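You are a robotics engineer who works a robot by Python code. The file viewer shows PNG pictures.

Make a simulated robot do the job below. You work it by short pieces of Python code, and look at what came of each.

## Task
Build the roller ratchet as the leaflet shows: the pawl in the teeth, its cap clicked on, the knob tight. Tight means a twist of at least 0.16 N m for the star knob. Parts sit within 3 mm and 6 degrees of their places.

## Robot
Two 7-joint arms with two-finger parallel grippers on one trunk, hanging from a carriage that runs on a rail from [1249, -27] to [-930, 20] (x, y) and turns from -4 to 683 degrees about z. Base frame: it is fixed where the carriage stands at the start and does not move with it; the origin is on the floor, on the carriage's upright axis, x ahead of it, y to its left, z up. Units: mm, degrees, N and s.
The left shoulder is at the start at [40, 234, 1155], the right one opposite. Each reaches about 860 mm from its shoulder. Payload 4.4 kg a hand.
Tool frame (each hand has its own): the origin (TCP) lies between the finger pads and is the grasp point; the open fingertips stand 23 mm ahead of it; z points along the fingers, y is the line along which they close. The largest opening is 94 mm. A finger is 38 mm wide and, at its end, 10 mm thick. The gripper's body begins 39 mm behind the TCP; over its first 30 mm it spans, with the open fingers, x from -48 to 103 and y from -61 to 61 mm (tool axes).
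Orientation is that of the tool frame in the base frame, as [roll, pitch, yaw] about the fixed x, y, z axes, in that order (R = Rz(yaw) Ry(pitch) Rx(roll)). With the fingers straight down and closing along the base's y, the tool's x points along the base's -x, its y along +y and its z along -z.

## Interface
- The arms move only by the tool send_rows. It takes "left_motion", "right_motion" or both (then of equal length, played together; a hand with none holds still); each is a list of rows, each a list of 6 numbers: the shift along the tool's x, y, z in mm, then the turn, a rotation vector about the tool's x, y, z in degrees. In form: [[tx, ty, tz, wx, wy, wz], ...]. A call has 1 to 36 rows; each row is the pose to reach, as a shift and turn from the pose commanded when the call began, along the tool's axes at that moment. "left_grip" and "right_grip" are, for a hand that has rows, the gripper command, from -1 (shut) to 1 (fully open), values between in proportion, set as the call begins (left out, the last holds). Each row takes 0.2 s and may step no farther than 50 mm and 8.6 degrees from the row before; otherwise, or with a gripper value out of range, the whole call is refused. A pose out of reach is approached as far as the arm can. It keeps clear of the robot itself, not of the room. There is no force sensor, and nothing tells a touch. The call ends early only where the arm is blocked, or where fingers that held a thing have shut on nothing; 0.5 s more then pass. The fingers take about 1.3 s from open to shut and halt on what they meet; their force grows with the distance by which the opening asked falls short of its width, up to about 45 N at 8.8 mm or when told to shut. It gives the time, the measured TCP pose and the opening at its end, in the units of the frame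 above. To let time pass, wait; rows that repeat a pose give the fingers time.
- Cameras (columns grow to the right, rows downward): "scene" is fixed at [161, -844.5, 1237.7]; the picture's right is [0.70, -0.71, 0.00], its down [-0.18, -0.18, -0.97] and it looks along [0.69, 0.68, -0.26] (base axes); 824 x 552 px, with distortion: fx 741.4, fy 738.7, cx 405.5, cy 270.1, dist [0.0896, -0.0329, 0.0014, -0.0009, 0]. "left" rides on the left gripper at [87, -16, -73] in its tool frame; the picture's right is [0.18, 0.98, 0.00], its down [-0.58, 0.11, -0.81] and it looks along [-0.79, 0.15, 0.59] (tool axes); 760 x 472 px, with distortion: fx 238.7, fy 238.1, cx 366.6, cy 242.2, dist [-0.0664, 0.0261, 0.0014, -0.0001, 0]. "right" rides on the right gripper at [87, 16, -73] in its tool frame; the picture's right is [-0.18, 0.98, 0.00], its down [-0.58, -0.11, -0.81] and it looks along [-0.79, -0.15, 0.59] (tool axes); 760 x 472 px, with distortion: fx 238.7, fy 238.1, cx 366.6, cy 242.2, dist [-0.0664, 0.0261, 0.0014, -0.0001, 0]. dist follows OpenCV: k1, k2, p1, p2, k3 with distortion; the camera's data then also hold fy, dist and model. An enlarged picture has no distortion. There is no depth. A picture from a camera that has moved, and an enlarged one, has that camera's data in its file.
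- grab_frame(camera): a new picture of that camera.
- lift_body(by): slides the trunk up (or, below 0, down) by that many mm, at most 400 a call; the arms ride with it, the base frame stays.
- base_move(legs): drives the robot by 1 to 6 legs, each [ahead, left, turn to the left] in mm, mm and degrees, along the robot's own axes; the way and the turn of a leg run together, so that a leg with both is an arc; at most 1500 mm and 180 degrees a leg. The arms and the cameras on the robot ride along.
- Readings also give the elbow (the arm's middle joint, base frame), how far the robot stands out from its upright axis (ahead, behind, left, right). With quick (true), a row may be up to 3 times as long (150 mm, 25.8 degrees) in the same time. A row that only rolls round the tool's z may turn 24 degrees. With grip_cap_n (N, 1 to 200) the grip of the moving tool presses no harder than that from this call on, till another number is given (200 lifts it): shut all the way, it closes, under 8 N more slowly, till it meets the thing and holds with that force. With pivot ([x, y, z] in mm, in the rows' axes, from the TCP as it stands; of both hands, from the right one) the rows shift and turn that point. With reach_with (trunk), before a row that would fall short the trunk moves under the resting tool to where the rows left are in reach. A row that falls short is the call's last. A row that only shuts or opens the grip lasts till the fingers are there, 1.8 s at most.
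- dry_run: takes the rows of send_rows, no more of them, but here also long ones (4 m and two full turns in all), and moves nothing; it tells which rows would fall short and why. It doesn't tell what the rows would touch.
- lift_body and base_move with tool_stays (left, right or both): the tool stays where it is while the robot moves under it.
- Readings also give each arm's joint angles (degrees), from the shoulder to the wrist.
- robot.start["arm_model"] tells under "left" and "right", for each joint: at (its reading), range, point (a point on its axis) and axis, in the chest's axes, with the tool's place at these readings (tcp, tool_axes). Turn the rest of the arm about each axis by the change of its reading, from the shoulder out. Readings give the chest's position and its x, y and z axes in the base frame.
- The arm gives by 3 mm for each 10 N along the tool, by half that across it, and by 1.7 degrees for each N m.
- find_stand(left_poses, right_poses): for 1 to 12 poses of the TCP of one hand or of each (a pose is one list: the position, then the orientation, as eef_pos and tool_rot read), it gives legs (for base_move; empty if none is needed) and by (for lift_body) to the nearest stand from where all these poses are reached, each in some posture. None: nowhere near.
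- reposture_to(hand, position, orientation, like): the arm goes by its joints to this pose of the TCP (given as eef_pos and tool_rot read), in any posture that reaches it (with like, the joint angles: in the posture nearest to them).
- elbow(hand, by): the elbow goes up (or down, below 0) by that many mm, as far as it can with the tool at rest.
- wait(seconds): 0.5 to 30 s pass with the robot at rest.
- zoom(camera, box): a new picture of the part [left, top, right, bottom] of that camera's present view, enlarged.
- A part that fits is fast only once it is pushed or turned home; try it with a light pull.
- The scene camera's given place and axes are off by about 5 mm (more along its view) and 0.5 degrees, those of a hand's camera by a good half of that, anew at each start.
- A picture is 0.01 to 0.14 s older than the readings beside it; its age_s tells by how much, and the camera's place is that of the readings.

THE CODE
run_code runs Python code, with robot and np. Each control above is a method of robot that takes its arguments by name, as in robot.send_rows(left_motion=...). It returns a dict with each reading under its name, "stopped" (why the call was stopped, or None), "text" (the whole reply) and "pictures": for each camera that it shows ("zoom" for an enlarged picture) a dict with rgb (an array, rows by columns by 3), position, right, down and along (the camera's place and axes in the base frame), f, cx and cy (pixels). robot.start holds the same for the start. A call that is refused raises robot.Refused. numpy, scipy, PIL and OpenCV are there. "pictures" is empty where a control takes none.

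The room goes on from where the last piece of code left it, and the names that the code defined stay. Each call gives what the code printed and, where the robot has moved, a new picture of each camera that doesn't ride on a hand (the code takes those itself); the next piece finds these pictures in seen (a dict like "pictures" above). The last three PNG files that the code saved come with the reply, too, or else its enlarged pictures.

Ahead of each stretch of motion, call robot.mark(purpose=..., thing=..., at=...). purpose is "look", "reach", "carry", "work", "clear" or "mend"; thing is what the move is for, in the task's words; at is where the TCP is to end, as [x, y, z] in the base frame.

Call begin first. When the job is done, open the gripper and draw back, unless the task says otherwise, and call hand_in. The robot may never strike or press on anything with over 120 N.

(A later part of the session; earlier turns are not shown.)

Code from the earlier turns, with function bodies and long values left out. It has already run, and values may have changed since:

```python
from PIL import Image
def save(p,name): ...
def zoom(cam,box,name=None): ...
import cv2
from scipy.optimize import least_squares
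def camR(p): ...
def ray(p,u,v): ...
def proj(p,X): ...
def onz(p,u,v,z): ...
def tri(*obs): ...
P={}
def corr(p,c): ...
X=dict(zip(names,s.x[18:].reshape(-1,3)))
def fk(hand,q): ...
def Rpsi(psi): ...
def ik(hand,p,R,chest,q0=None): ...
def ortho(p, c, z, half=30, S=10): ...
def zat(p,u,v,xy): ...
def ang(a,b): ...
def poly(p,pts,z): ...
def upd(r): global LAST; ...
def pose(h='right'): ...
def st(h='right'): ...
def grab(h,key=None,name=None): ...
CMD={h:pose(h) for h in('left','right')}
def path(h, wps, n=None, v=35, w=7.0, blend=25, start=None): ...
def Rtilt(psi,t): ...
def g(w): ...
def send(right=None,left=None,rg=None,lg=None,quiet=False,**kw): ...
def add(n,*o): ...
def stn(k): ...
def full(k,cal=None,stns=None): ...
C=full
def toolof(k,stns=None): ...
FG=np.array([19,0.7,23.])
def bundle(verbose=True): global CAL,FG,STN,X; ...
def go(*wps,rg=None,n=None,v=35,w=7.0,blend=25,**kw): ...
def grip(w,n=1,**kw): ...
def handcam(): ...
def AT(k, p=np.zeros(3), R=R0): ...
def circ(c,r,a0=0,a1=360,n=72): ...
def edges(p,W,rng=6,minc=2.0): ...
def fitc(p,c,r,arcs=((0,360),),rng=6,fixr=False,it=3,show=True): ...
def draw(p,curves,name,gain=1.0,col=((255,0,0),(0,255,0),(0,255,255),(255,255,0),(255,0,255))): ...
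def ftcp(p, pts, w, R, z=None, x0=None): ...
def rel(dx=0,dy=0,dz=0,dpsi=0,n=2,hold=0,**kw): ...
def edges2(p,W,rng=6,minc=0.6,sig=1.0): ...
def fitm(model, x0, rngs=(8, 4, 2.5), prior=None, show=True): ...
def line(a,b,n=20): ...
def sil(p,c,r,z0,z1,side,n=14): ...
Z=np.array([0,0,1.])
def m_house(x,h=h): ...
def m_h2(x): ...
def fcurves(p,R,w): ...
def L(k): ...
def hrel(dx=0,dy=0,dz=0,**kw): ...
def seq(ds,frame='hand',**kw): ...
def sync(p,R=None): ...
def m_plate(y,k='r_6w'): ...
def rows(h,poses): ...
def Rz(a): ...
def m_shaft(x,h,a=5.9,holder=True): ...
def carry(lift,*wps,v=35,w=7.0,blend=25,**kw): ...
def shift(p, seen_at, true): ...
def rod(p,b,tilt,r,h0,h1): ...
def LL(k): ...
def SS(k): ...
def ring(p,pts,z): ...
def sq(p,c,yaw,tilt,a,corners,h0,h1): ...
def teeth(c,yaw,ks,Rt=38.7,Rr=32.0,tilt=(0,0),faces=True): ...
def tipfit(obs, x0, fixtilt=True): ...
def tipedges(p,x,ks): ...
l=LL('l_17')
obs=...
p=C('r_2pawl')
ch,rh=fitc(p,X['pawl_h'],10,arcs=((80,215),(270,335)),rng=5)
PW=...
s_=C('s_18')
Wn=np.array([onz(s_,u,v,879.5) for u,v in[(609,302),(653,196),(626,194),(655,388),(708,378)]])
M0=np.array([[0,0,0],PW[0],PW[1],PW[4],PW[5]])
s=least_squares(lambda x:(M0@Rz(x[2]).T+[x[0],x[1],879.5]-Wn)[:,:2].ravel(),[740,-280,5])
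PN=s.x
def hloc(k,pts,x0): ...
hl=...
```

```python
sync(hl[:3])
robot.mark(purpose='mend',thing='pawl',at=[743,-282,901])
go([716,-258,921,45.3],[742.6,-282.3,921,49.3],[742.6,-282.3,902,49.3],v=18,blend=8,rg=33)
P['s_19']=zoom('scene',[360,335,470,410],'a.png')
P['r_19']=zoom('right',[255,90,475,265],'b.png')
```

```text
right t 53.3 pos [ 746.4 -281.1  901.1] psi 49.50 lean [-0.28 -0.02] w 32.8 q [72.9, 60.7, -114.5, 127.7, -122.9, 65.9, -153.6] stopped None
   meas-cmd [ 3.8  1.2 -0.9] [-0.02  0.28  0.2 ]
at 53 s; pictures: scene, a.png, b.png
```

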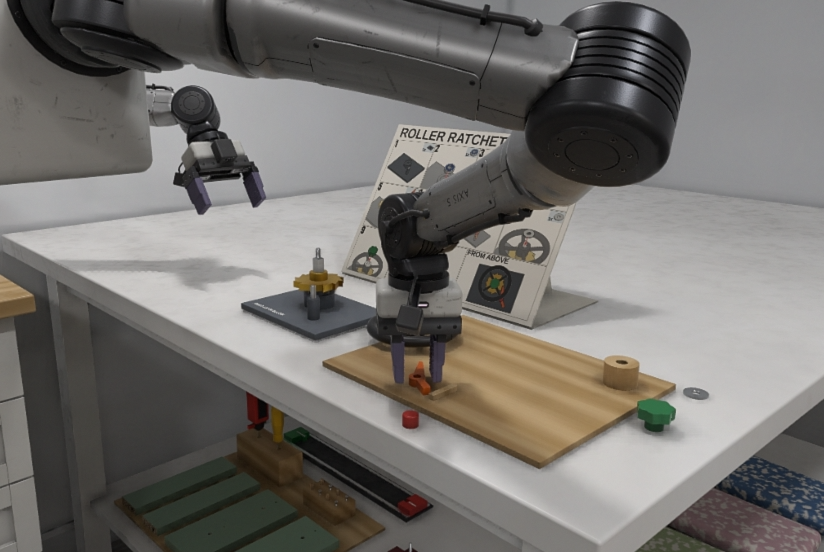

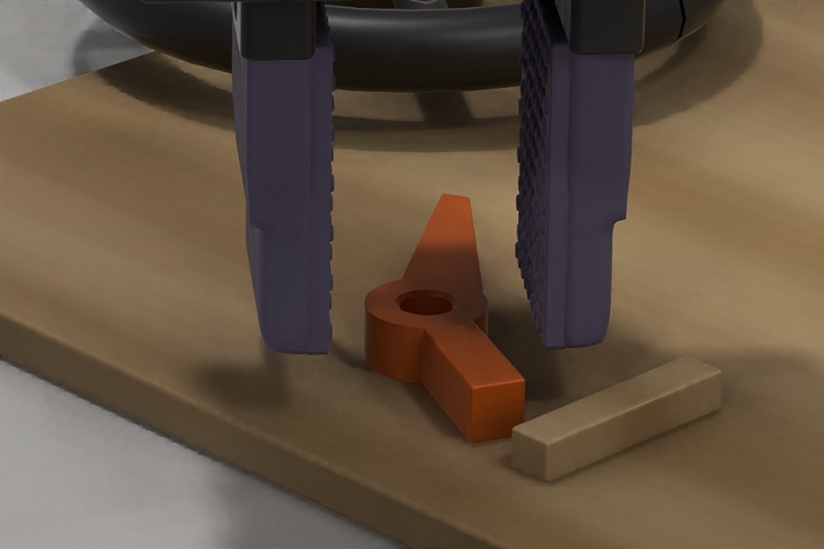

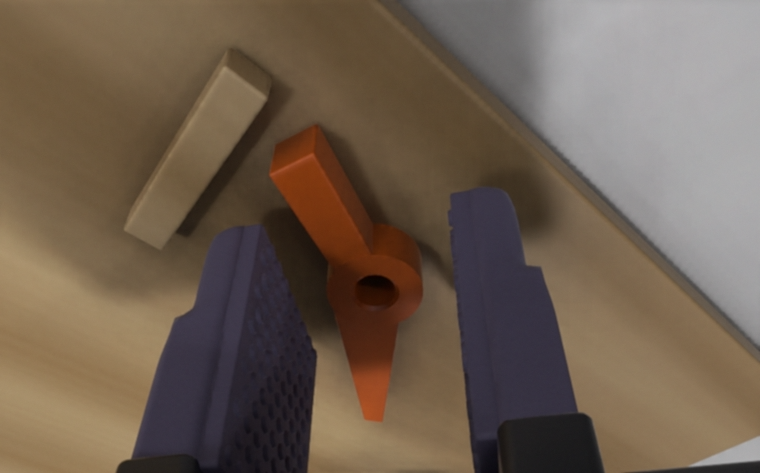

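```python
pw=lambda i:(PW[i] if i>=0 else np.zeros(3))@Rz(PN[2]).T+[*PN[:2],879.5]
hl=hloc('r_19',[(X['st3'],268,98),(X['st1'],224,64),(X['st4'],161,250),(X['st2'],124,230),(pw(4),313,153),(pw(5),269,176),(pw(-1),375,293),(pw(0),363,420),(pw(1),383,422)],[742,-282,902,49.3])
print((pw(-1)-hl[:3])@Rz(hl[3]))
for z in(901,902,903): print(ftcp(C('s_19'),[(1,1,328,354),(1,-1,543,348)],32.8,CMD['right'][1],z,CMD['right'][0]))
```

```text
hand [ 743.03 -281.64  901.31   49.67] [-0.22  1.04  1.01  1.33 -1.01  0.84 -0.46  0.19  0.11 -1.98 -0.01 -1.36  0.3  -0.25  1.11 -0.06 -1.08  0.26]
[  1.22  -0.08 -21.81]
(array([ 745.51, -278.83,  901.  ]), array([-1.15, -0.35,  1.16,  0.25]))
(array([ 743.91, -280.36,  902.  ]), array([-1.45, -0.36,  1.46,  0.23]))
(array([ 742.3 , -281.89,  903.  ]), array([-1.76, -0.37,  1.77,  0.2 ]))
at 53 s; pictures: none, as the robot has not moved
```

```python
sync(hl[:3])
robot.mark(purpose='reach',thing='pawl',at=[743,-282,894])
seq([(-0.5,0,-4),(-0.8,0,-7),(-0.8,0,-7),(-0.8,0,-7)],rg=0)
P['s_20']=zoom('scene',[360,335,470,410],'a.png')
P['r_20']=zoom('right',[255,90,475,265],'b.png')
```

```text
right t 54.2 pos [ 744.  -280.7  895.7] psi 49.60 lean [-0.14 -0.01] w 19.3 q [72.2, 60.5, -114.7, 127.1, -123.6, 65.3, -153.6] stopped None
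   meas-cmd [1.5  1.55 1.39] [-0.01  0.14  0.3 ]
at 54 s; pictures: scene, a.png, b.png
```

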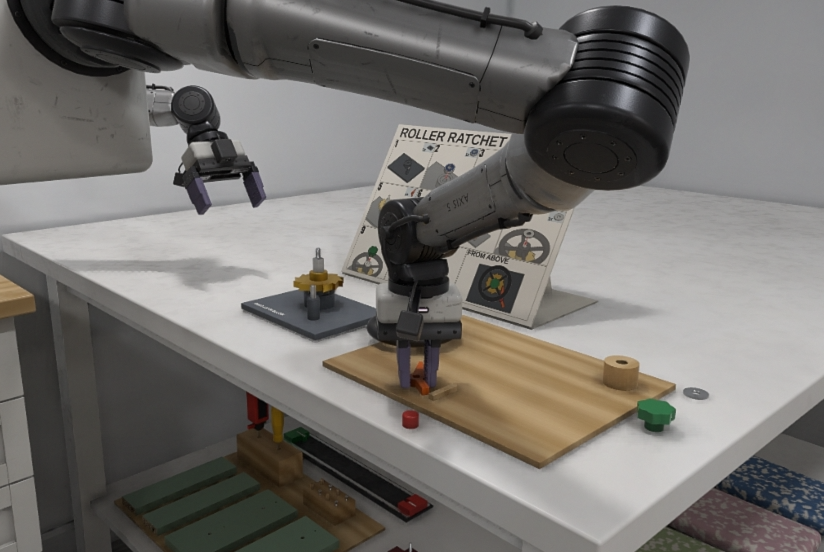

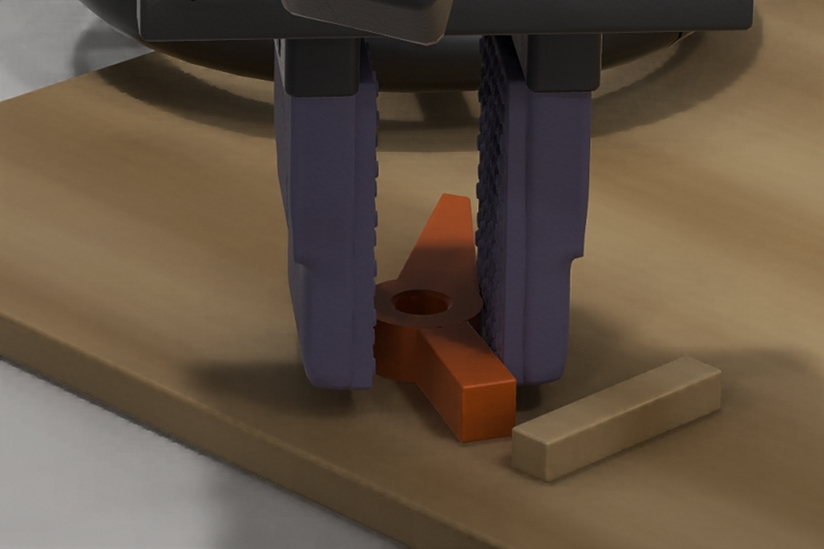

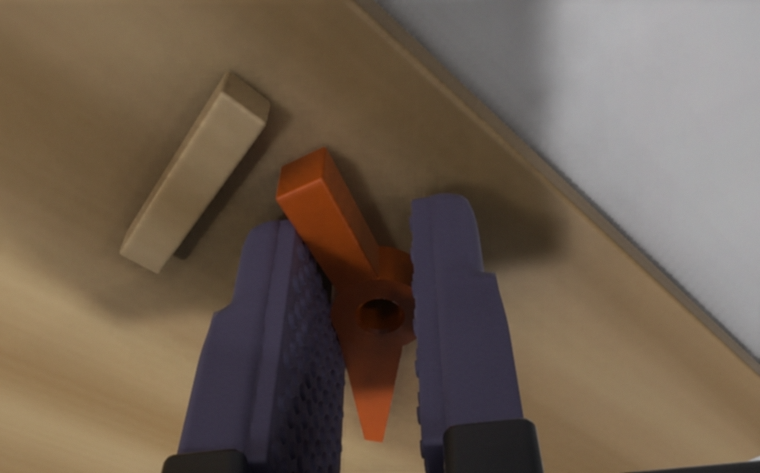

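```python
def pawlfit(p,pts,x0):
    f=lambda x:np.concatenate([proj(p,(PW[i] if i>=0 else np.zeros(3))@Rz(x[3]).T+x[:3])[0]-[u,v] for i,u,v in pts])
    s=least_squares(f,x0); print('pawl',s.x,s.fun); return s.x
PH=pawlfit(AT('r_20'),[(4,322,177),(5,276,199),(-1,381,317),(0,363,439),(1,383,443)],[2,0,-16,-45])
hl=hloc('r_20',[(X['st3'],267,122),(X['st1'],222,89),(X['st4'],158,275),(X['st2'],119,253)],[742,-282,896,49.3])
P['s_20b']=zoom('scene',[265,240,375,315],'a.png')
l=LL('l_18')
xw=tipfit([(l,u,v,0) for u,v in[(240,189),(295,178),(373,182),(449,200),(497,224),(504,251),(225,211),(474,270),(419,274)]]+[(SS('s_20b'),u,v+36.5,0) for u,v in[(227,235),(217,261),(256,285),(435,298),(524,284),(577,260),(582,234),(539,212)]],[842.8,24.6,915.4,1.3,38.7,0,0])
PIN=np.array([795.78,-20.35,924.45]); WC=np.array([842.8,24.9,915.3])
from scipy.spatial.distance import cdist
def outline(yaw): 
    e=lambda a,r:WC+[r*np.cos(np.radians(a+yaw)),r*np.sin(np.radians(a+yaw)),0]
    return np.concatenate([np.r_[line(e(k,38.9),e(k+30,32.3),80),line(e(k,32.3),e(k,38.9),30)] for k in range(0,360,30)])
for rot in(-19,-20,-21,-22,-23,-24,-25):
    Q=np.concatenate([line(PW[i],PW[(i+1)%8],200) for i in range(8)])@Rz(rot).T+PIN
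    print(rot,'psi',round(rot-PH[3],1),'gap %.2f'%cdist(Q[:,:2],outline(1.5)[:,:2]).min(),'tip r',np.linalg.norm((PW[:2]@Rz(rot).T+PIN-WC)[:,:2],axis=1))
```

```text
pawl [  2.75   0.7  -16.33 -46.46] [ 0.22 -0.19  0.12  0.19 -0.64 -0.33  1.16  0.99 -0.89 -0.55]
hand [ 743.25 -282.35  895.07   49.34] [-0.19  0.27  0.25 -0.41 -0.72 -0.77  0.61  0.93]
  wheel [842.51  24.76 915.24   1.31  38.93  -0.24  -0.08] max res 3.9540522751350977
-19 psi 27.5 gap 0.01 tip r [36.65 31.9 ]
-20 psi 26.5 gap 0.01 tip r [37.41 32.65]
-21 psi 25.5 gap 0.67 tip r [38.18 33.4 ]
-22 psi 24.5 gap 1.46 tip r [38.94 34.16]
-23 psi 23.5 gap 2.23 tip r [39.72 34.92]
-24 psi 22.5 gap 2.74 tip r [40.49 35.69]
-25 psi 21.5 gap 2.86 tip r [41.27 36.47]
at 54 s; pictures: a.png
```

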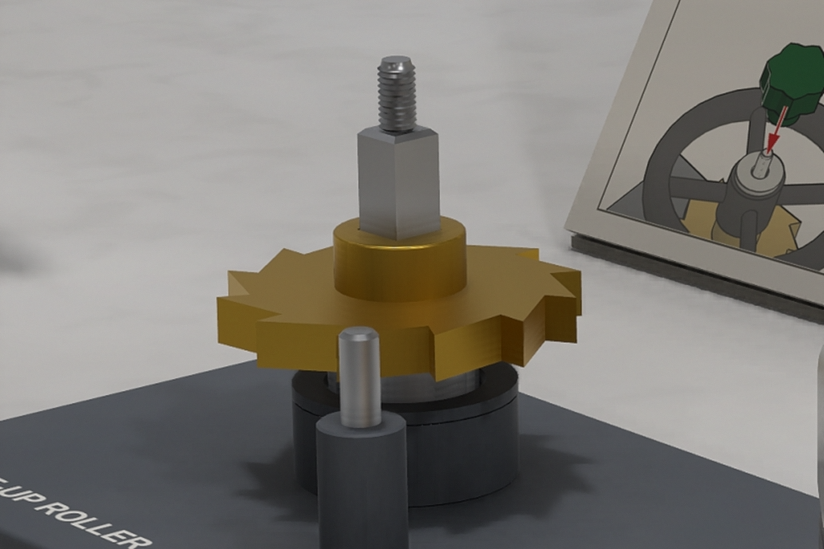

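```python
sync(hl[:3])
robot.mark(purpose='carry',thing='pawl',at=[794,-22,932])
carry([5],[743.2,-282.3,965,49.3],[795.5,-22,990,22.5],[795.5,-22,960,22.5],blend=26)
P['s_21']=zoom('scene',[265,240,375,315],'a.png')
P['r_21']=zoom('right',[255,70,495,265],'b.png')
P['l_21']=zoom('left',[280,145,400,220],'c.png')
```

```text
right t 57.4 pos [793.5 -20.2 958. ] psi 22.90 lean [-0.13  0.05] w 19.2 q [73.9, 19.8, -101.0, 113.8, -110.7, 81.5, -105.9] stopped None
   meas-cmd [-2.   1.8 -2. ] [0.05 0.13 0.4 ]
at 57 s; pictures: scene, a.png, b.png, c.png
```

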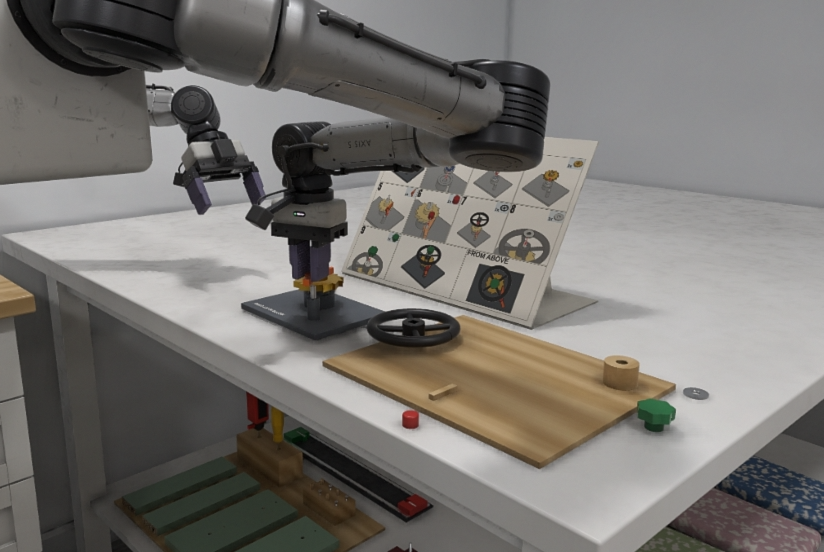

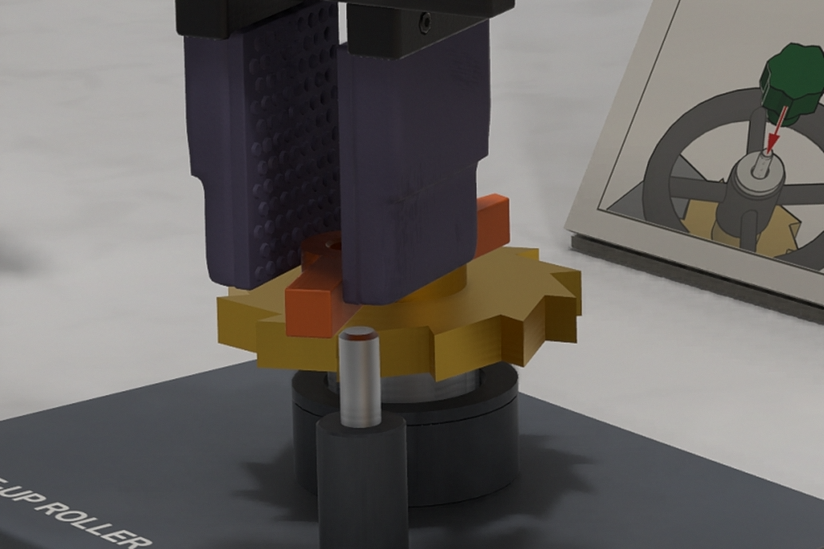

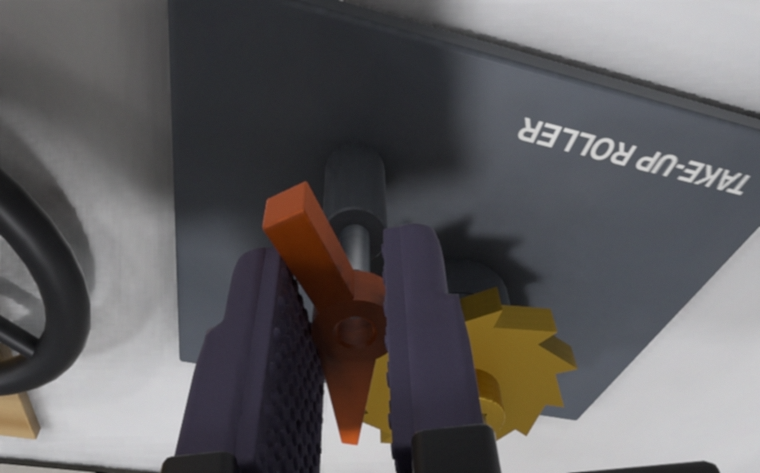

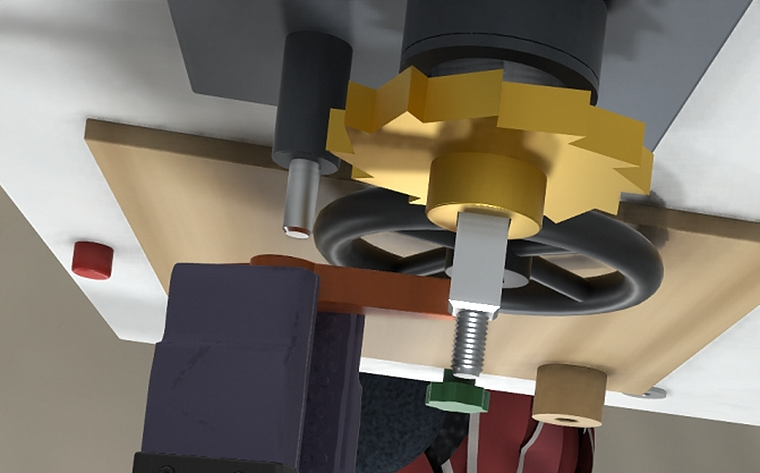

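```python
s_=SS('s_21'); l=LL('l_21')
PH=pawlfit(AT('r_21'),[(4,304,212),(5,262,230),(-1,355,333),(0,341,443),(1,358,445)],PH)
pin=fitm(lambda y:rod(l,np.r_[y,906],[0,0],4,5,16)+rod(s_,np.r_[y,906],[0,0],4,3,16),PIN[:2],rngs=(3,2.5))
pp=pawlfit(s_,[(4,285.5,291),(5,332,289),(0,509.5,197)],[793,-21,942,-24])
def m_pawl(x):
    c=x[:3]; v=lambda i:PW[i]@Rz(x[3]).T+c
    return [(s_,line(v(4)-Z,v(4)-9*Z)),(s_,line(v(5)-Z,v(5)-9*Z)),(s_,line(v(0)-Z,v(0)-9*Z)),(s_,line(v(4),v(5))),(s_,sil(s_,c,10,c[2]-4,c[2]-.5,-1,6)),(l,circ(c-10*Z,10,30,170,30))]
c0=zat(l,283,263,[793,-21])+10*Z; print(c0)
xp=fitm(m_pawl,np.r_[c0,-24],rngs=(6,4,2.5))
draw(s_,[w for p,w in m_pawl(xp) if p is s_]+[circ(xp[:3],10)],'a.png',1.4); draw(l,[w for p,w in m_pawl(xp) if p is l],'c.png',1.4,col=[(0,255,255)])
psi=xp[3]-PH[3]; tcp=xp[:3]-Rz(psi)@PH[:3]; print(tcp,psi,'offset',pin-xp[:2])
h=AT('r_21',tcp,Rpsi(psi)); pc=np.r_[pin,905.3]
draw(h,[circ(pc,9),sil(h,pc,4,906,923,1),sil(h,pc,4,906,923,-1),sil(h,pc,9,875,905,1),sil(h,pc,9,875,905,-1),outline(1.4)[::6]],'b.png',2)
```

```text
pawl [  3.74   0.38 -17.22 -46.26] [-0.76 -1.05  0.79  0.7   0.14  0.74  0.46 -0.25 -0.64 -0.1 ]
  fit [795.58 -20.5 ] sd [0.07 0.12] [(14, 0.25), (12, 0.25), (14, 0.04), (14, 0.03)]
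pawl [785.57 -32.11 946.7  -22.77] [-0.15 -1.69  0.2   1.7  -0.06 -0.01]
[792.85 -20.99 942.48]
  fit [794.23 -20.82 942.79 -23.36] sd [0.11 0.13 0.04 0.05] [(20, 0.02), (20, 0.23), (20, 0.02), (19, 0.0), (6, 0.38), (30, 0.25)]
[790.93 -22.63 960.01] 22.901756396209283 offset [1.35 0.32]
at 57 s; pictures: a.png, c.png, b.png
```

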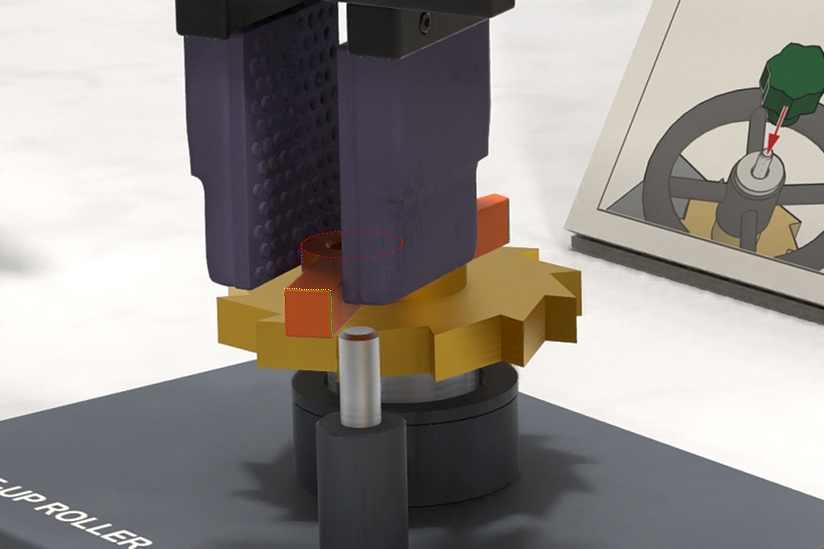

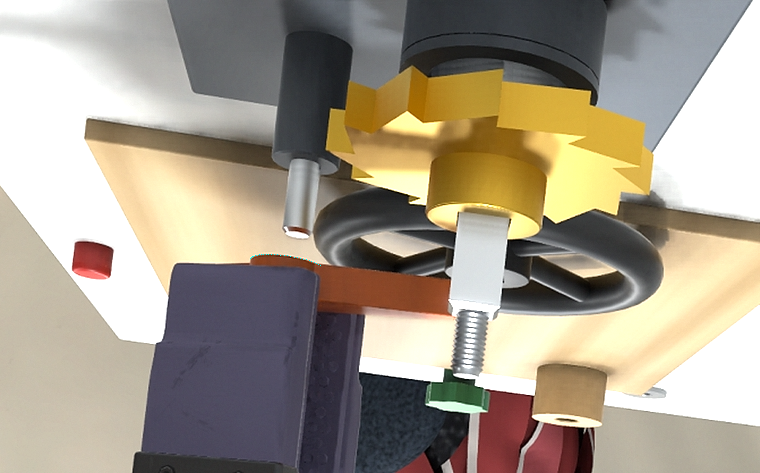

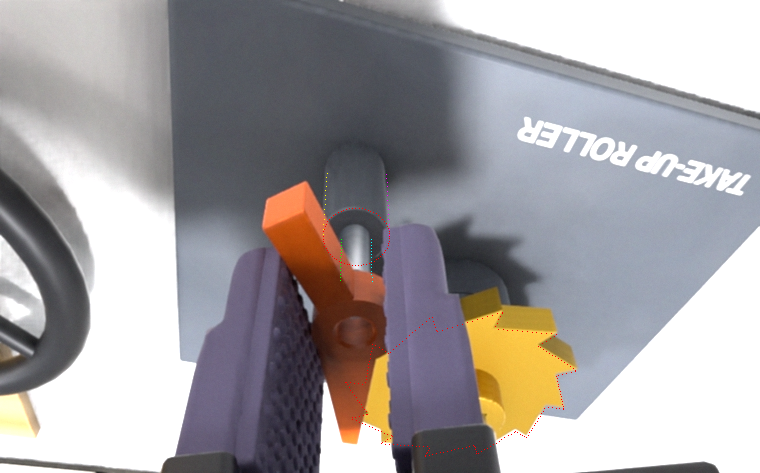

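```python
sync(tcp)
seq([(0.6,0.1,-3.5),(1.05,0.2,-6.8)],frame='w')
P['s_22']=zoom('scene',[265,240,375,315]); P['l_22']=zoom('left',[280,145,400,220])
s_=SS('s_22'); l=LL('l_22')
def track(pa,pb,box,rng=70):
    A=np.asarray(pa['rgb']).astype(np.float32); B=np.asarray(pb['rgb']).astype(np.float32); x0,y0,x1,y1=box
    X0,Y0=max(0,x0-rng),max(0,y0-rng)
    r=cv2.matchTemplate(B[Y0:y1+rng,X0:x1+rng],A[y0:y1,x0:x1],cv2.TM_CCOEFF_NORMED); i,j=np.unravel_index(r.argmax(),r.shape)
    sub=lambda a,b,c:0.5*(a-c)/(a-2*b+c)
    return np.array([X0+j-x0+sub(*r[i,j-1:j+2]),Y0+i-y0+sub(*r[i-1:i+2,j])]),r.max()
ds,q1=track(P['s_21'],P['s_22'],(275,262,340,318)); dl,q2=track(P['l_21'],P['l_22'],(240,250,340,310)); print(ds,q1,dl,q2)
c,e=tri((s_,*(proj(s_,xp[:3])[0]+ds)),(l,*(proj(l,xp[:3])[0]+dl))); print(c,e,'offset',pin-c[:2])
save(s_,'a.png'); save(l,'c.png')
```

```text
right t 58.1 pos [794.  -19.7 952.7] psi 23.00 lean [-0.17  0.15] w 19.2 q [73.3, 19.6, -101.4, 113.1, -111.3, 81.0, -106.2] stopped None
   meas-cmd [ 2.02  2.73 -0.51] [0.15 0.17 0.5 ]
[ 0.62 30.7 ] 0.956108 [  5.14 -25.3 ] 0.7497697
[794.89 -19.89 936.13] [0.02, 0.02] offset [ 0.68 -0.62]
at 58 s; pictures: scene, a.png, c.png
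```

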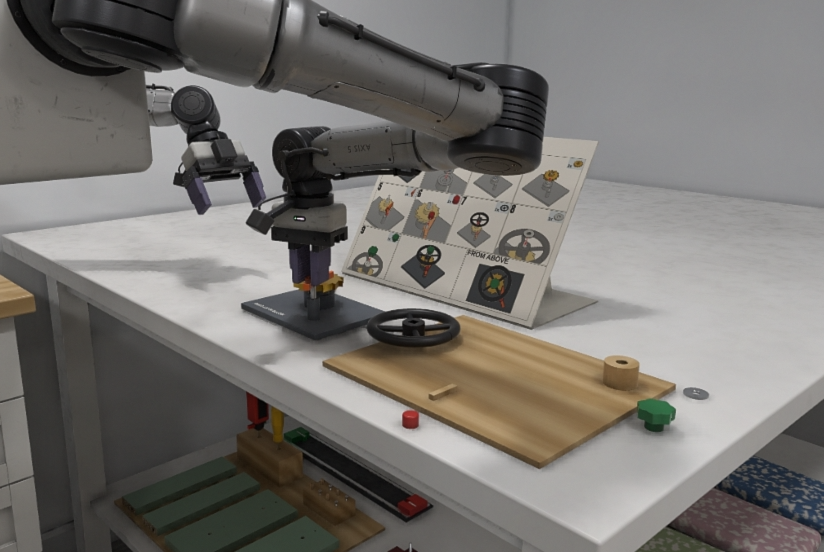

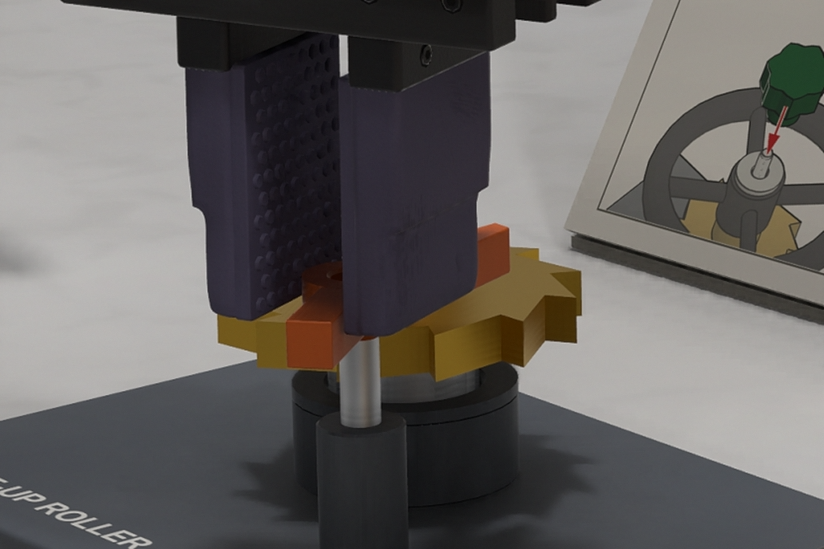

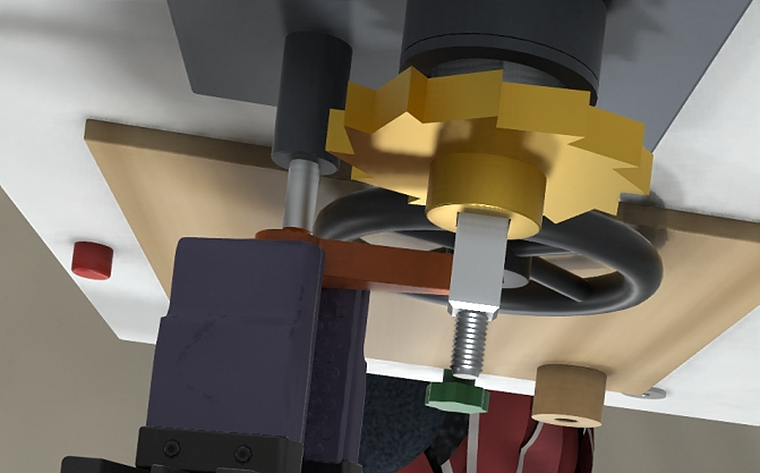

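```python
z0=pose()[0][2]
seq([(0.6,-0.7,-1.2),(0.6,-0.7,-3.5),(0.6,-0.7,-8.5)],frame='w')
dz=z0-pose()[0][2]; print('went down',dz)
if dz>5.5:
    seq([(0,0,-4,0),(0,0,-8,1),(0.05,-0.1,-11.5,2.2),(0.07,-0.16,-13,2.9)],frame='w')
P['s_23']=zoom('scene',[265,240,375,315],'a.png')
P['r_23']=zoom('right',[275,130,475,275]); draw(AT('r_23'),[],'b.png',1.8)
P['l_23']=zoom('left',[280,135,400,210],'c.png')
```

```text
right t 59.0 pos [794.5 -19.8 944.4] psi 23.00 lean [-0.17  0.15] w 19.2 q [72.7, 19.7, -101.9, 112.5, -112.1, 80.3, -106.6] stopped None
   meas-cmd [ 1.92  3.33 -0.31] [0.15 0.17 0.5 ]
went down 8.300000000000068
right t 60.2 pos [795.1 -21.1 931.1] psi 25.70 lean [0.   0.22] w 19.2 q [71.9, 19.5, -103.1, 111.5, -113.3, 79.1, -109.6] stopped None
   meas-cmd [ 2.45  2.19 -0.61] [ 0.22 -0.    0.3 ]
at 60 s; pictures: scene, a.png, b.png, c.png
```

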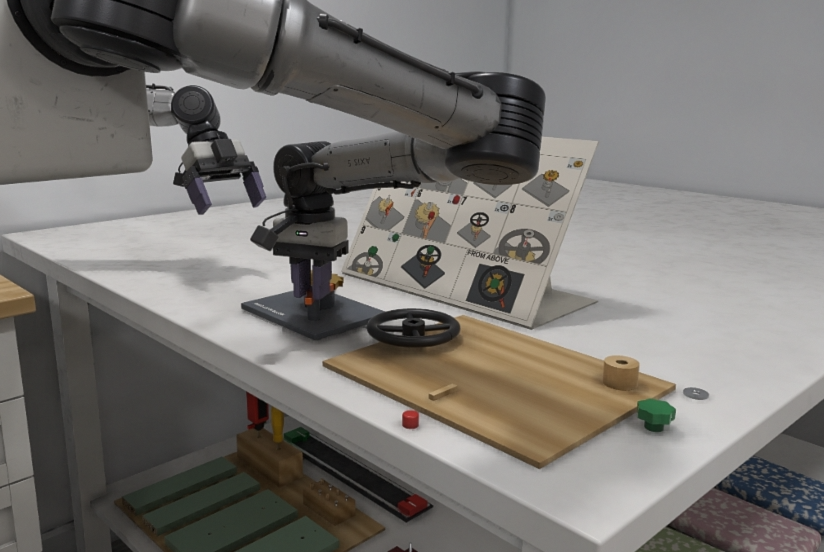

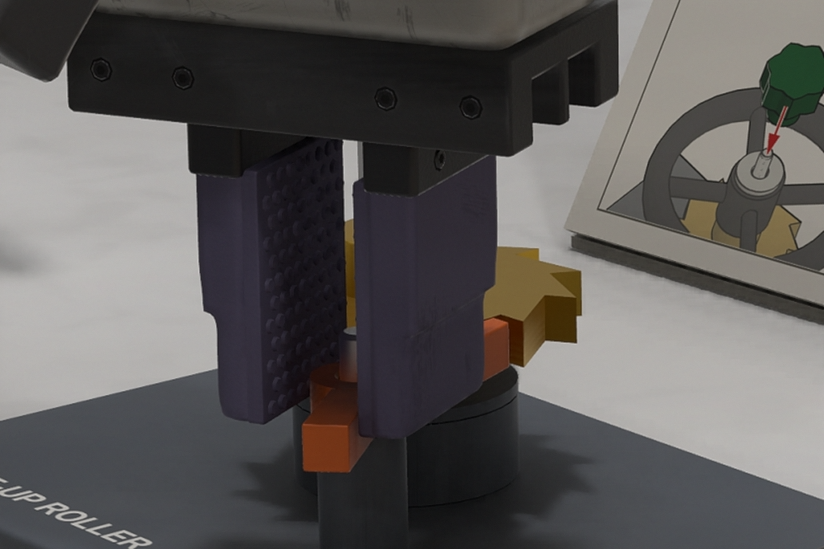

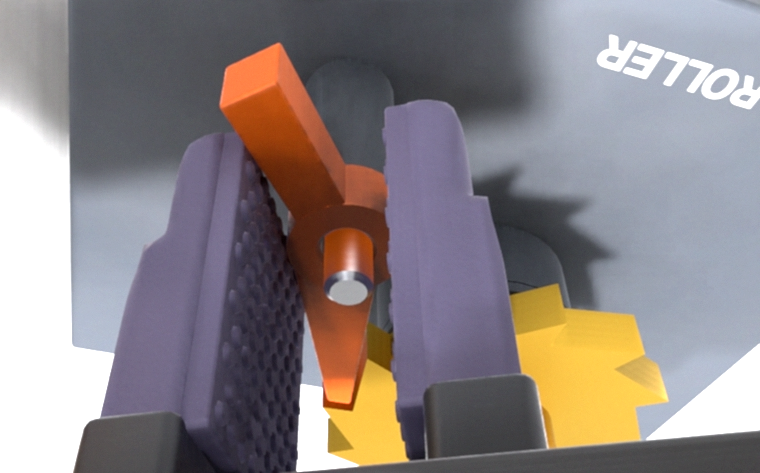

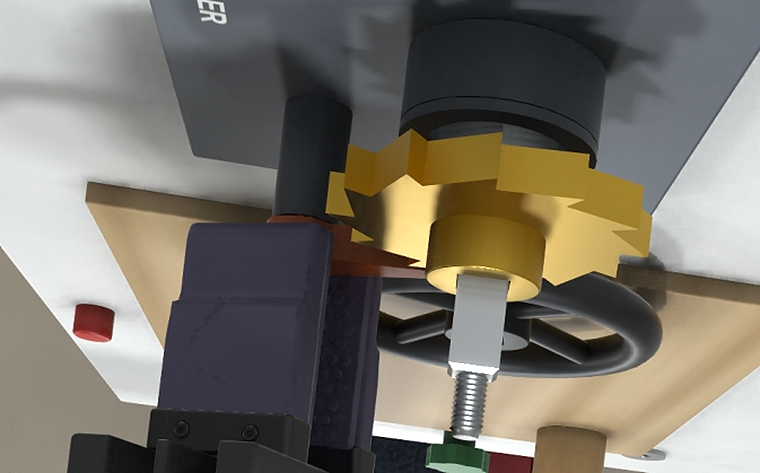

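```python
robot.mark(purpose='clear',thing='pawl',at=[793,-22,985])
seq([(0,0,-0.5),(0,0,-0.5)],frame='w',rg=33)
sync([792.6,-22.3,932.0],Rz(0.2)@CMD['right'][1])
robot.mark(purpose='reach',thing='cap',at=[675,-337,888])
carry([5],[792.6,-22.3,995,25.6],[673.5,-337.5,970,-1],[673.5,-337.5,903,-1],blend=28)
P['s_24']=zoom('scene',[360,370,470,445],'a.png')
P['r_24']=zoom('right',[275,130,455,250],'b.png')
P['s_24b']=zoom('scene',[275,255,365,315],'c.png')
```

```text
right t 61.2 pos [793.9 -21.5 931.7] psi 25.70 lean [0.   0.22] w 33.1 q [71.8, 19.6, -103.2, 111.5, -113.5, 79.0, -109.5] stopped None
   meas-cmd [1.25 1.79 0.49] [ 0.22 -0.    0.3 ]
right t 65.0 pos [ 679.1 -335.8  901.5] psi -0.80 lean [-0.1  0.2] w 33.1 q [65.6, 75.1, -113.2, 135.0, -130.7, 63.8, -108.3] stopped None
   meas-cmd [ 5.6  1.7 -1.5] [0.2 0.1 0.2]
at 65 s; pictures: scene, a.png, b.png, c.png
```

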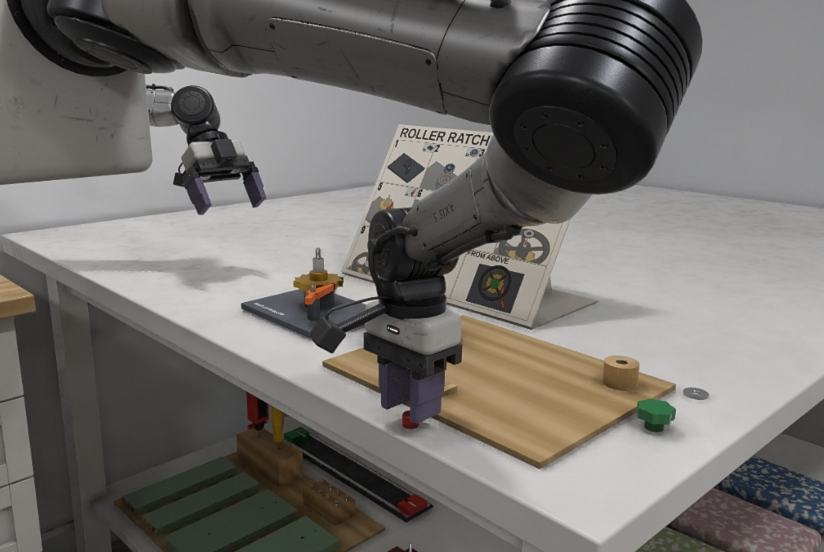

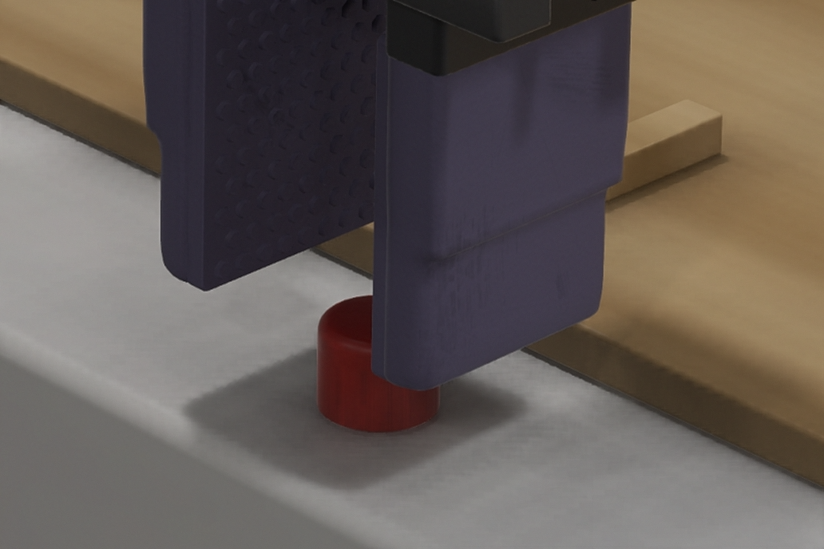

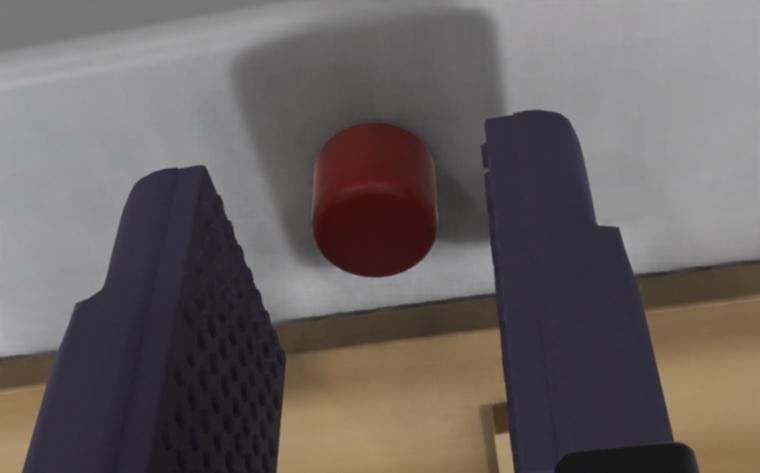

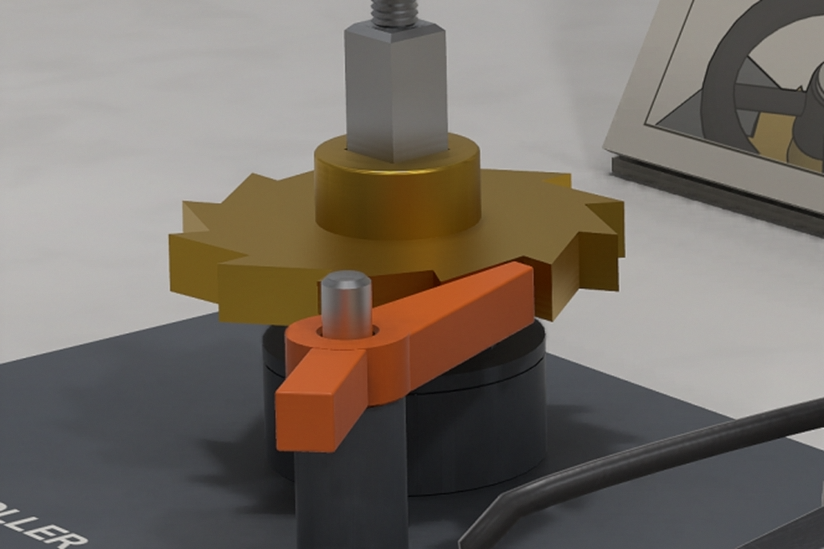

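```python
s_=C('s_24')
def m_cap(p,b,arc,top=11): return [(p,sil(p,b,9,b[2]+1,b[2]+top,1)),(p,sil(p,b,9,b[2]+1,b[2]+top,-1)),(p,circ(b,9,*arc,24))]
CAP=fitm(lambda b:m_cap(C('s_small'),b,(160,290))+m_cap(C('r_2bear'),b,(140,270)),[675.4,-337.5,861.5],rngs=(4,2.5))
def fin(p,R,w,sx,sy): return p+R@[sx*FG[0],sy*(w/2+FG[1]),FG[2]]
def m_fing(s_,p,R,w,far=0.6):
    a,b,c=fin(p,R,w,1,1),fin(p,R,w,-1,1),fin(p,R,w,1,-1)
    return [(s_,line(a+(b-a)*.12,a+(b-a)*far))]
def m24(x):
    h=AT('r_24',x,Rpsi(-0.9)); return m_cap(h,CAP,(115,235))+m_fing(s_,x,Rpsi(-0.9),33.1)
for z in(901,902,903): print(ftcp(s_,[(1,1,204,292),(1,-1,372,375)],33.1,CMD['right'][1],z,CMD['right'][0]),CAP+13*Z-onz(AT('r_24'),375,226,CAP[2]+13-z))
x=fitm(m24,CAP+13*Z-onz(AT('r_24'),375,226,-28),rngs=(7,4,2.5)); print(CAP-x)
```

```text
fit [ 675.67 -337.04  861.89] sd [0.06 0.04 0.08] [(14, 0.77), (14, 0.59), (22, 0.23), (10, 0.02), (14, 0.41), (23, 0.35)]
(array([ 677.35, -335.49,  901.  ]), array([-0.04,  0.94,  0.04, -0.88])) [ 677.78 -337.89  901.  ]
(array([ 675.95, -336.9 ,  902.  ]), array([-0.28,  0.81,  0.27, -0.78])) [ 676.94 -337.72  902.  ]
(array([ 674.55, -338.31,  903.  ]), array([-0.52,  0.69,  0.5 , -0.68])) [ 676.1  -337.54  903.  ]
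  fit [ 675.41 -337.31  902.38] sd [0.06 0.05 0.05] [(7, 1.51), (9, 0.23), (24, 0.24), (20, 0.01)]
[  0.26   0.26 -40.49]
at 65 s; pictures: none, as the robot has not moved
```

```python
sync(x)
seq([(0.1,0.1,-8),(0.2,0.1,-14.3),(0.2,0.1,-14.3)],frame='w')
grip(0)
P['s_25']=zoom('scene',[360,370,470,445],'a.png')
P['r_25']=zoom('right',[275,130,455,250],'b.png')
```

```text
right t 65.7 pos [ 678.2 -338.2  887.1] psi -0.80 lean [-0.1  0.3] w 33.1 q [64.1, 74.1, -113.5, 133.2, -132.1, 62.3, -107.9] stopped None
   meas-cmd [ 2.59 -0.99 -0.98] [0.3 0.1 0.2]
right t 66.4 pos [ 678.3 -338.2  887.1] psi -0.80 lean [-0.1  0.3] w 16.8 q [64.1, 74.1, -113.5, 133.2, -132.1, 62.3, -107.9] stopped None
   meas-cmd [ 2.69 -0.99 -0.98] [0.3 0.1 0.2]
at 66 s; pictures: scene, a.png, b.png
```

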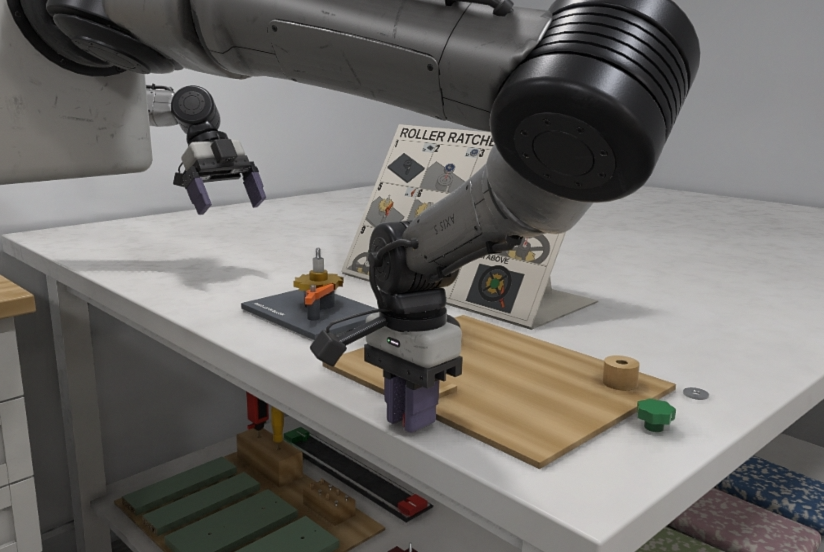

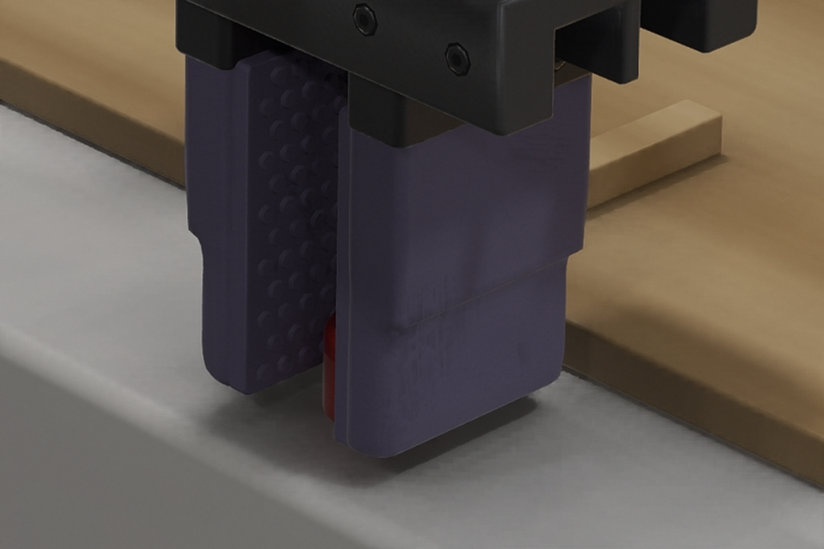

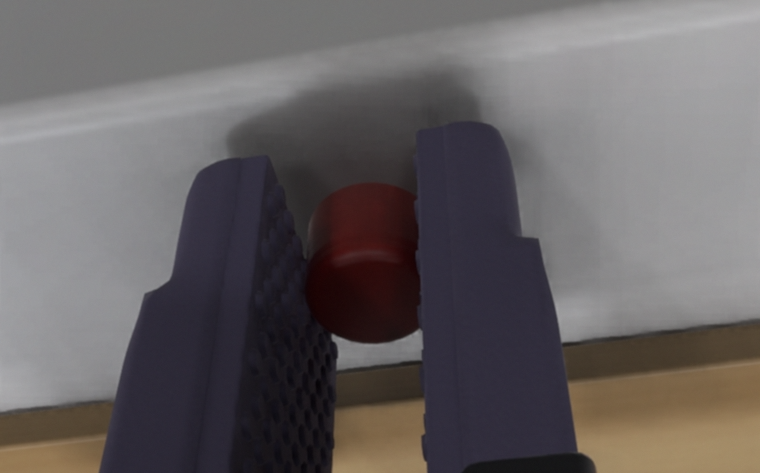

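```python
sync([675.6,-338.2,887.8])
robot.mark(purpose='carry',thing='cap',at=[796,-20,942])
carry([5],[675.6,-338.2,960,-1],[797,-20.5,990,-1],[797,-20.5,959,-1],blend=26)
P['s_26']=zoom('scene',[270,250,360,310],'a.png')
P['r_26']=zoom('right',[275,100,455,235]); draw(AT('r_26'),[],'b.png',1.8)
P['l_26']=zoom('left',[285,150,375,206],'c.png')
```

```text
right t 70.0 pos [797.3 -17.3 959. ] psi -0.80 lean [0.  0.3] w 16.8 q [72.6, 19.7, -99.3, 113.0, -111.2, 82.6, -83.3] stopped None
   meas-cmd [0.3 3.2 0. ] [ 0.3 -0.   0.2]
at 70 s; pictures: scene, a.png, b.png, c.png
```

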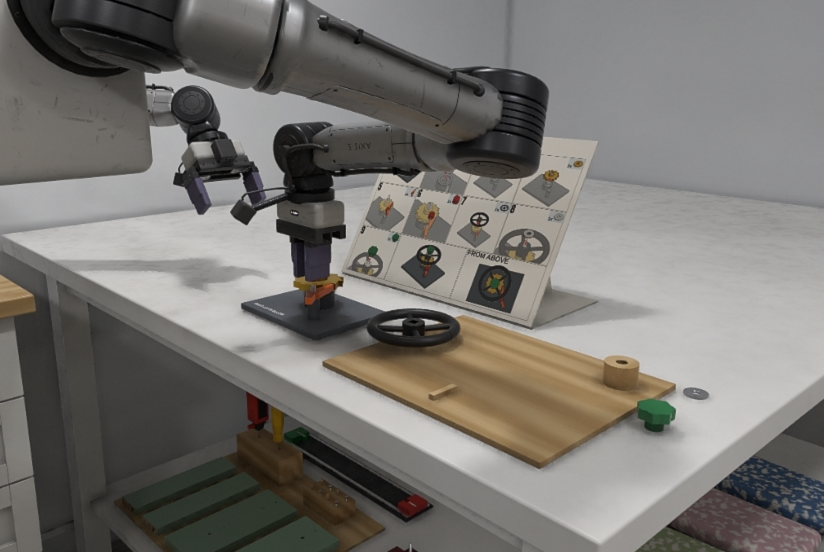

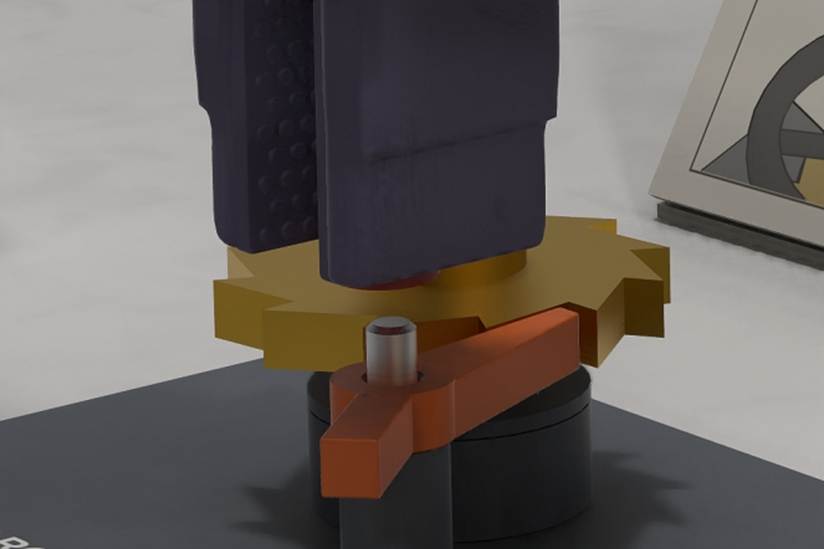

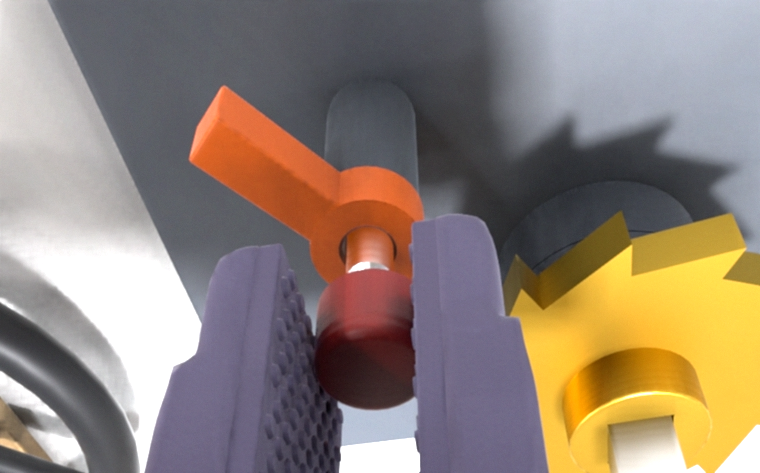

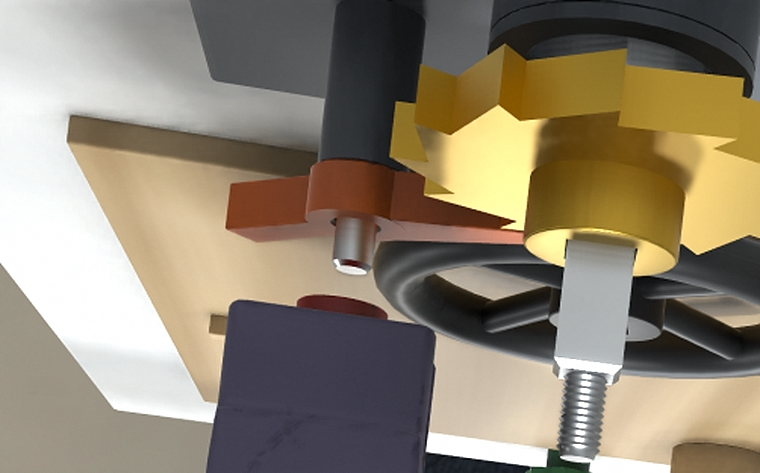

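```python
s_=SS('s_26'); l=LL('l_26')
pin=fitm(lambda y:rod(l,np.r_[y,906],[0,0],4,11,16.5)+rod(s_,np.r_[y,906],[0,0],4,11,16.5),PIN[:2],rngs=(3,2.5))
b,e=tri((l,342,309),(s_,385,273)); print(b,e)
mc=lambda b,l,s_:[(l,circ(b,9,5,170,30)),(s_,circ(b,9,205,318,30))]
cb=fitm(lambda b:mc(b,l,s_),b,rngs=(4,2.5)); print('offset',pin-cb[:2])
h=AT('r_26')
ch=fitm(lambda y:[(h,circ(np.r_[y,-26],9,125,260,30)),(h,sil(h,np.r_[y,-26],9,-25,-20,1))],[0,0],rngs=(7,4,2.5))
zp=924.45-(cb[2]+26)
ph=fitm(lambda y:[(h,sil(h,np.r_[y,0],4,zp-7,zp-2,sd)) for sd in(1,-1)]+[(h,sil(h,np.r_[y,0],9,zp-45,zp-32,sd)) for sd in(1,-1)]+[(h,circ(np.r_[y,zp-19],10,130,210,20))],[0,0],rngs=(7,4,2.5))
print('hand offset',ph-ch)
```

```text
fit [795.6  -20.45] sd [0.05 0.1 ] [(14, 0.14), (10, 0.24), (14, 0.24), (14, 0.26)]
[794.8  -20.38 932.67] [0.1, 0.1]
  fit [794.73 -19.75 932.48] sd [0.12 0.1  0.03] [(30, 0.29), (30, 0.14)]
offset [ 0.87 -0.7 ]
  fit [-0.7   0.23] sd [0.06 0.05] [(28, 0.47), (13, 0.02)]
  fit [ 0.06 -0.93] sd [0.07 0.05] [(12, 0.58), (3, 0.58), (9, 0.44), (14, 0.18), (17, 0.44)]
hand offset [ 0.76 -1.16]
at 70 s; pictures: none, as the robot has not moved
```

```python
sync(cb+[0.7,-0.2,26])
seq([(0.5,-0.6,-3.5),(0.9,-1.1,-6.5)],frame='w')
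P['s_27']=zoom('scene',[270,250,360,310],'a.png'); P['l_27']=zoom('left',[285,150,375,206],'c.png')
s_=SS('s_27'); l=LL('l_27')
ds,q1=track(P['s_26'],P['s_27'],(180,60,580,205),60); dl,q2=track(P['l_26'],P['l_27'],(200,395,450,465),60); print(ds,q1,dl,q2)
c,e=tri((s_,*(proj(s_,cb+15*Z)[0]+ds)),(l,*(proj(l,cb+15*Z)[0]+dl*0.95))); c-=15*Z; print(c,e,'offset',pin-c[:2])
c=fitm(lambda b:mc(b,l,s_),c,rngs=(3,2.5)); print('offset',pin-c[:2])
```

```text
right t 70.9 pos [798.6 -20.2 953. ] psi -0.80 lean [0.  0.3] w 16.8 q [72.1, 20.0, -99.8, 112.6, -111.8, 82.0, -83.8] stopped None
   meas-cmd [2.27 0.85 1.02] [ 0.3 -0.   0.2]
[16.84 42.4 ] 0.9680787 [5.7  0.86] 0.98769647
[793.72 -27.31 929.18] [2.27, 2.27] offset [1.88 6.86]
  fit [794.31 -27.23 929.14] sd [0.25 0.16 0.06] [(14, 0.3), (16, 0.61)]
offset [1.29 6.78]
at 71 s; pictures: scene, a.png, c.png
```

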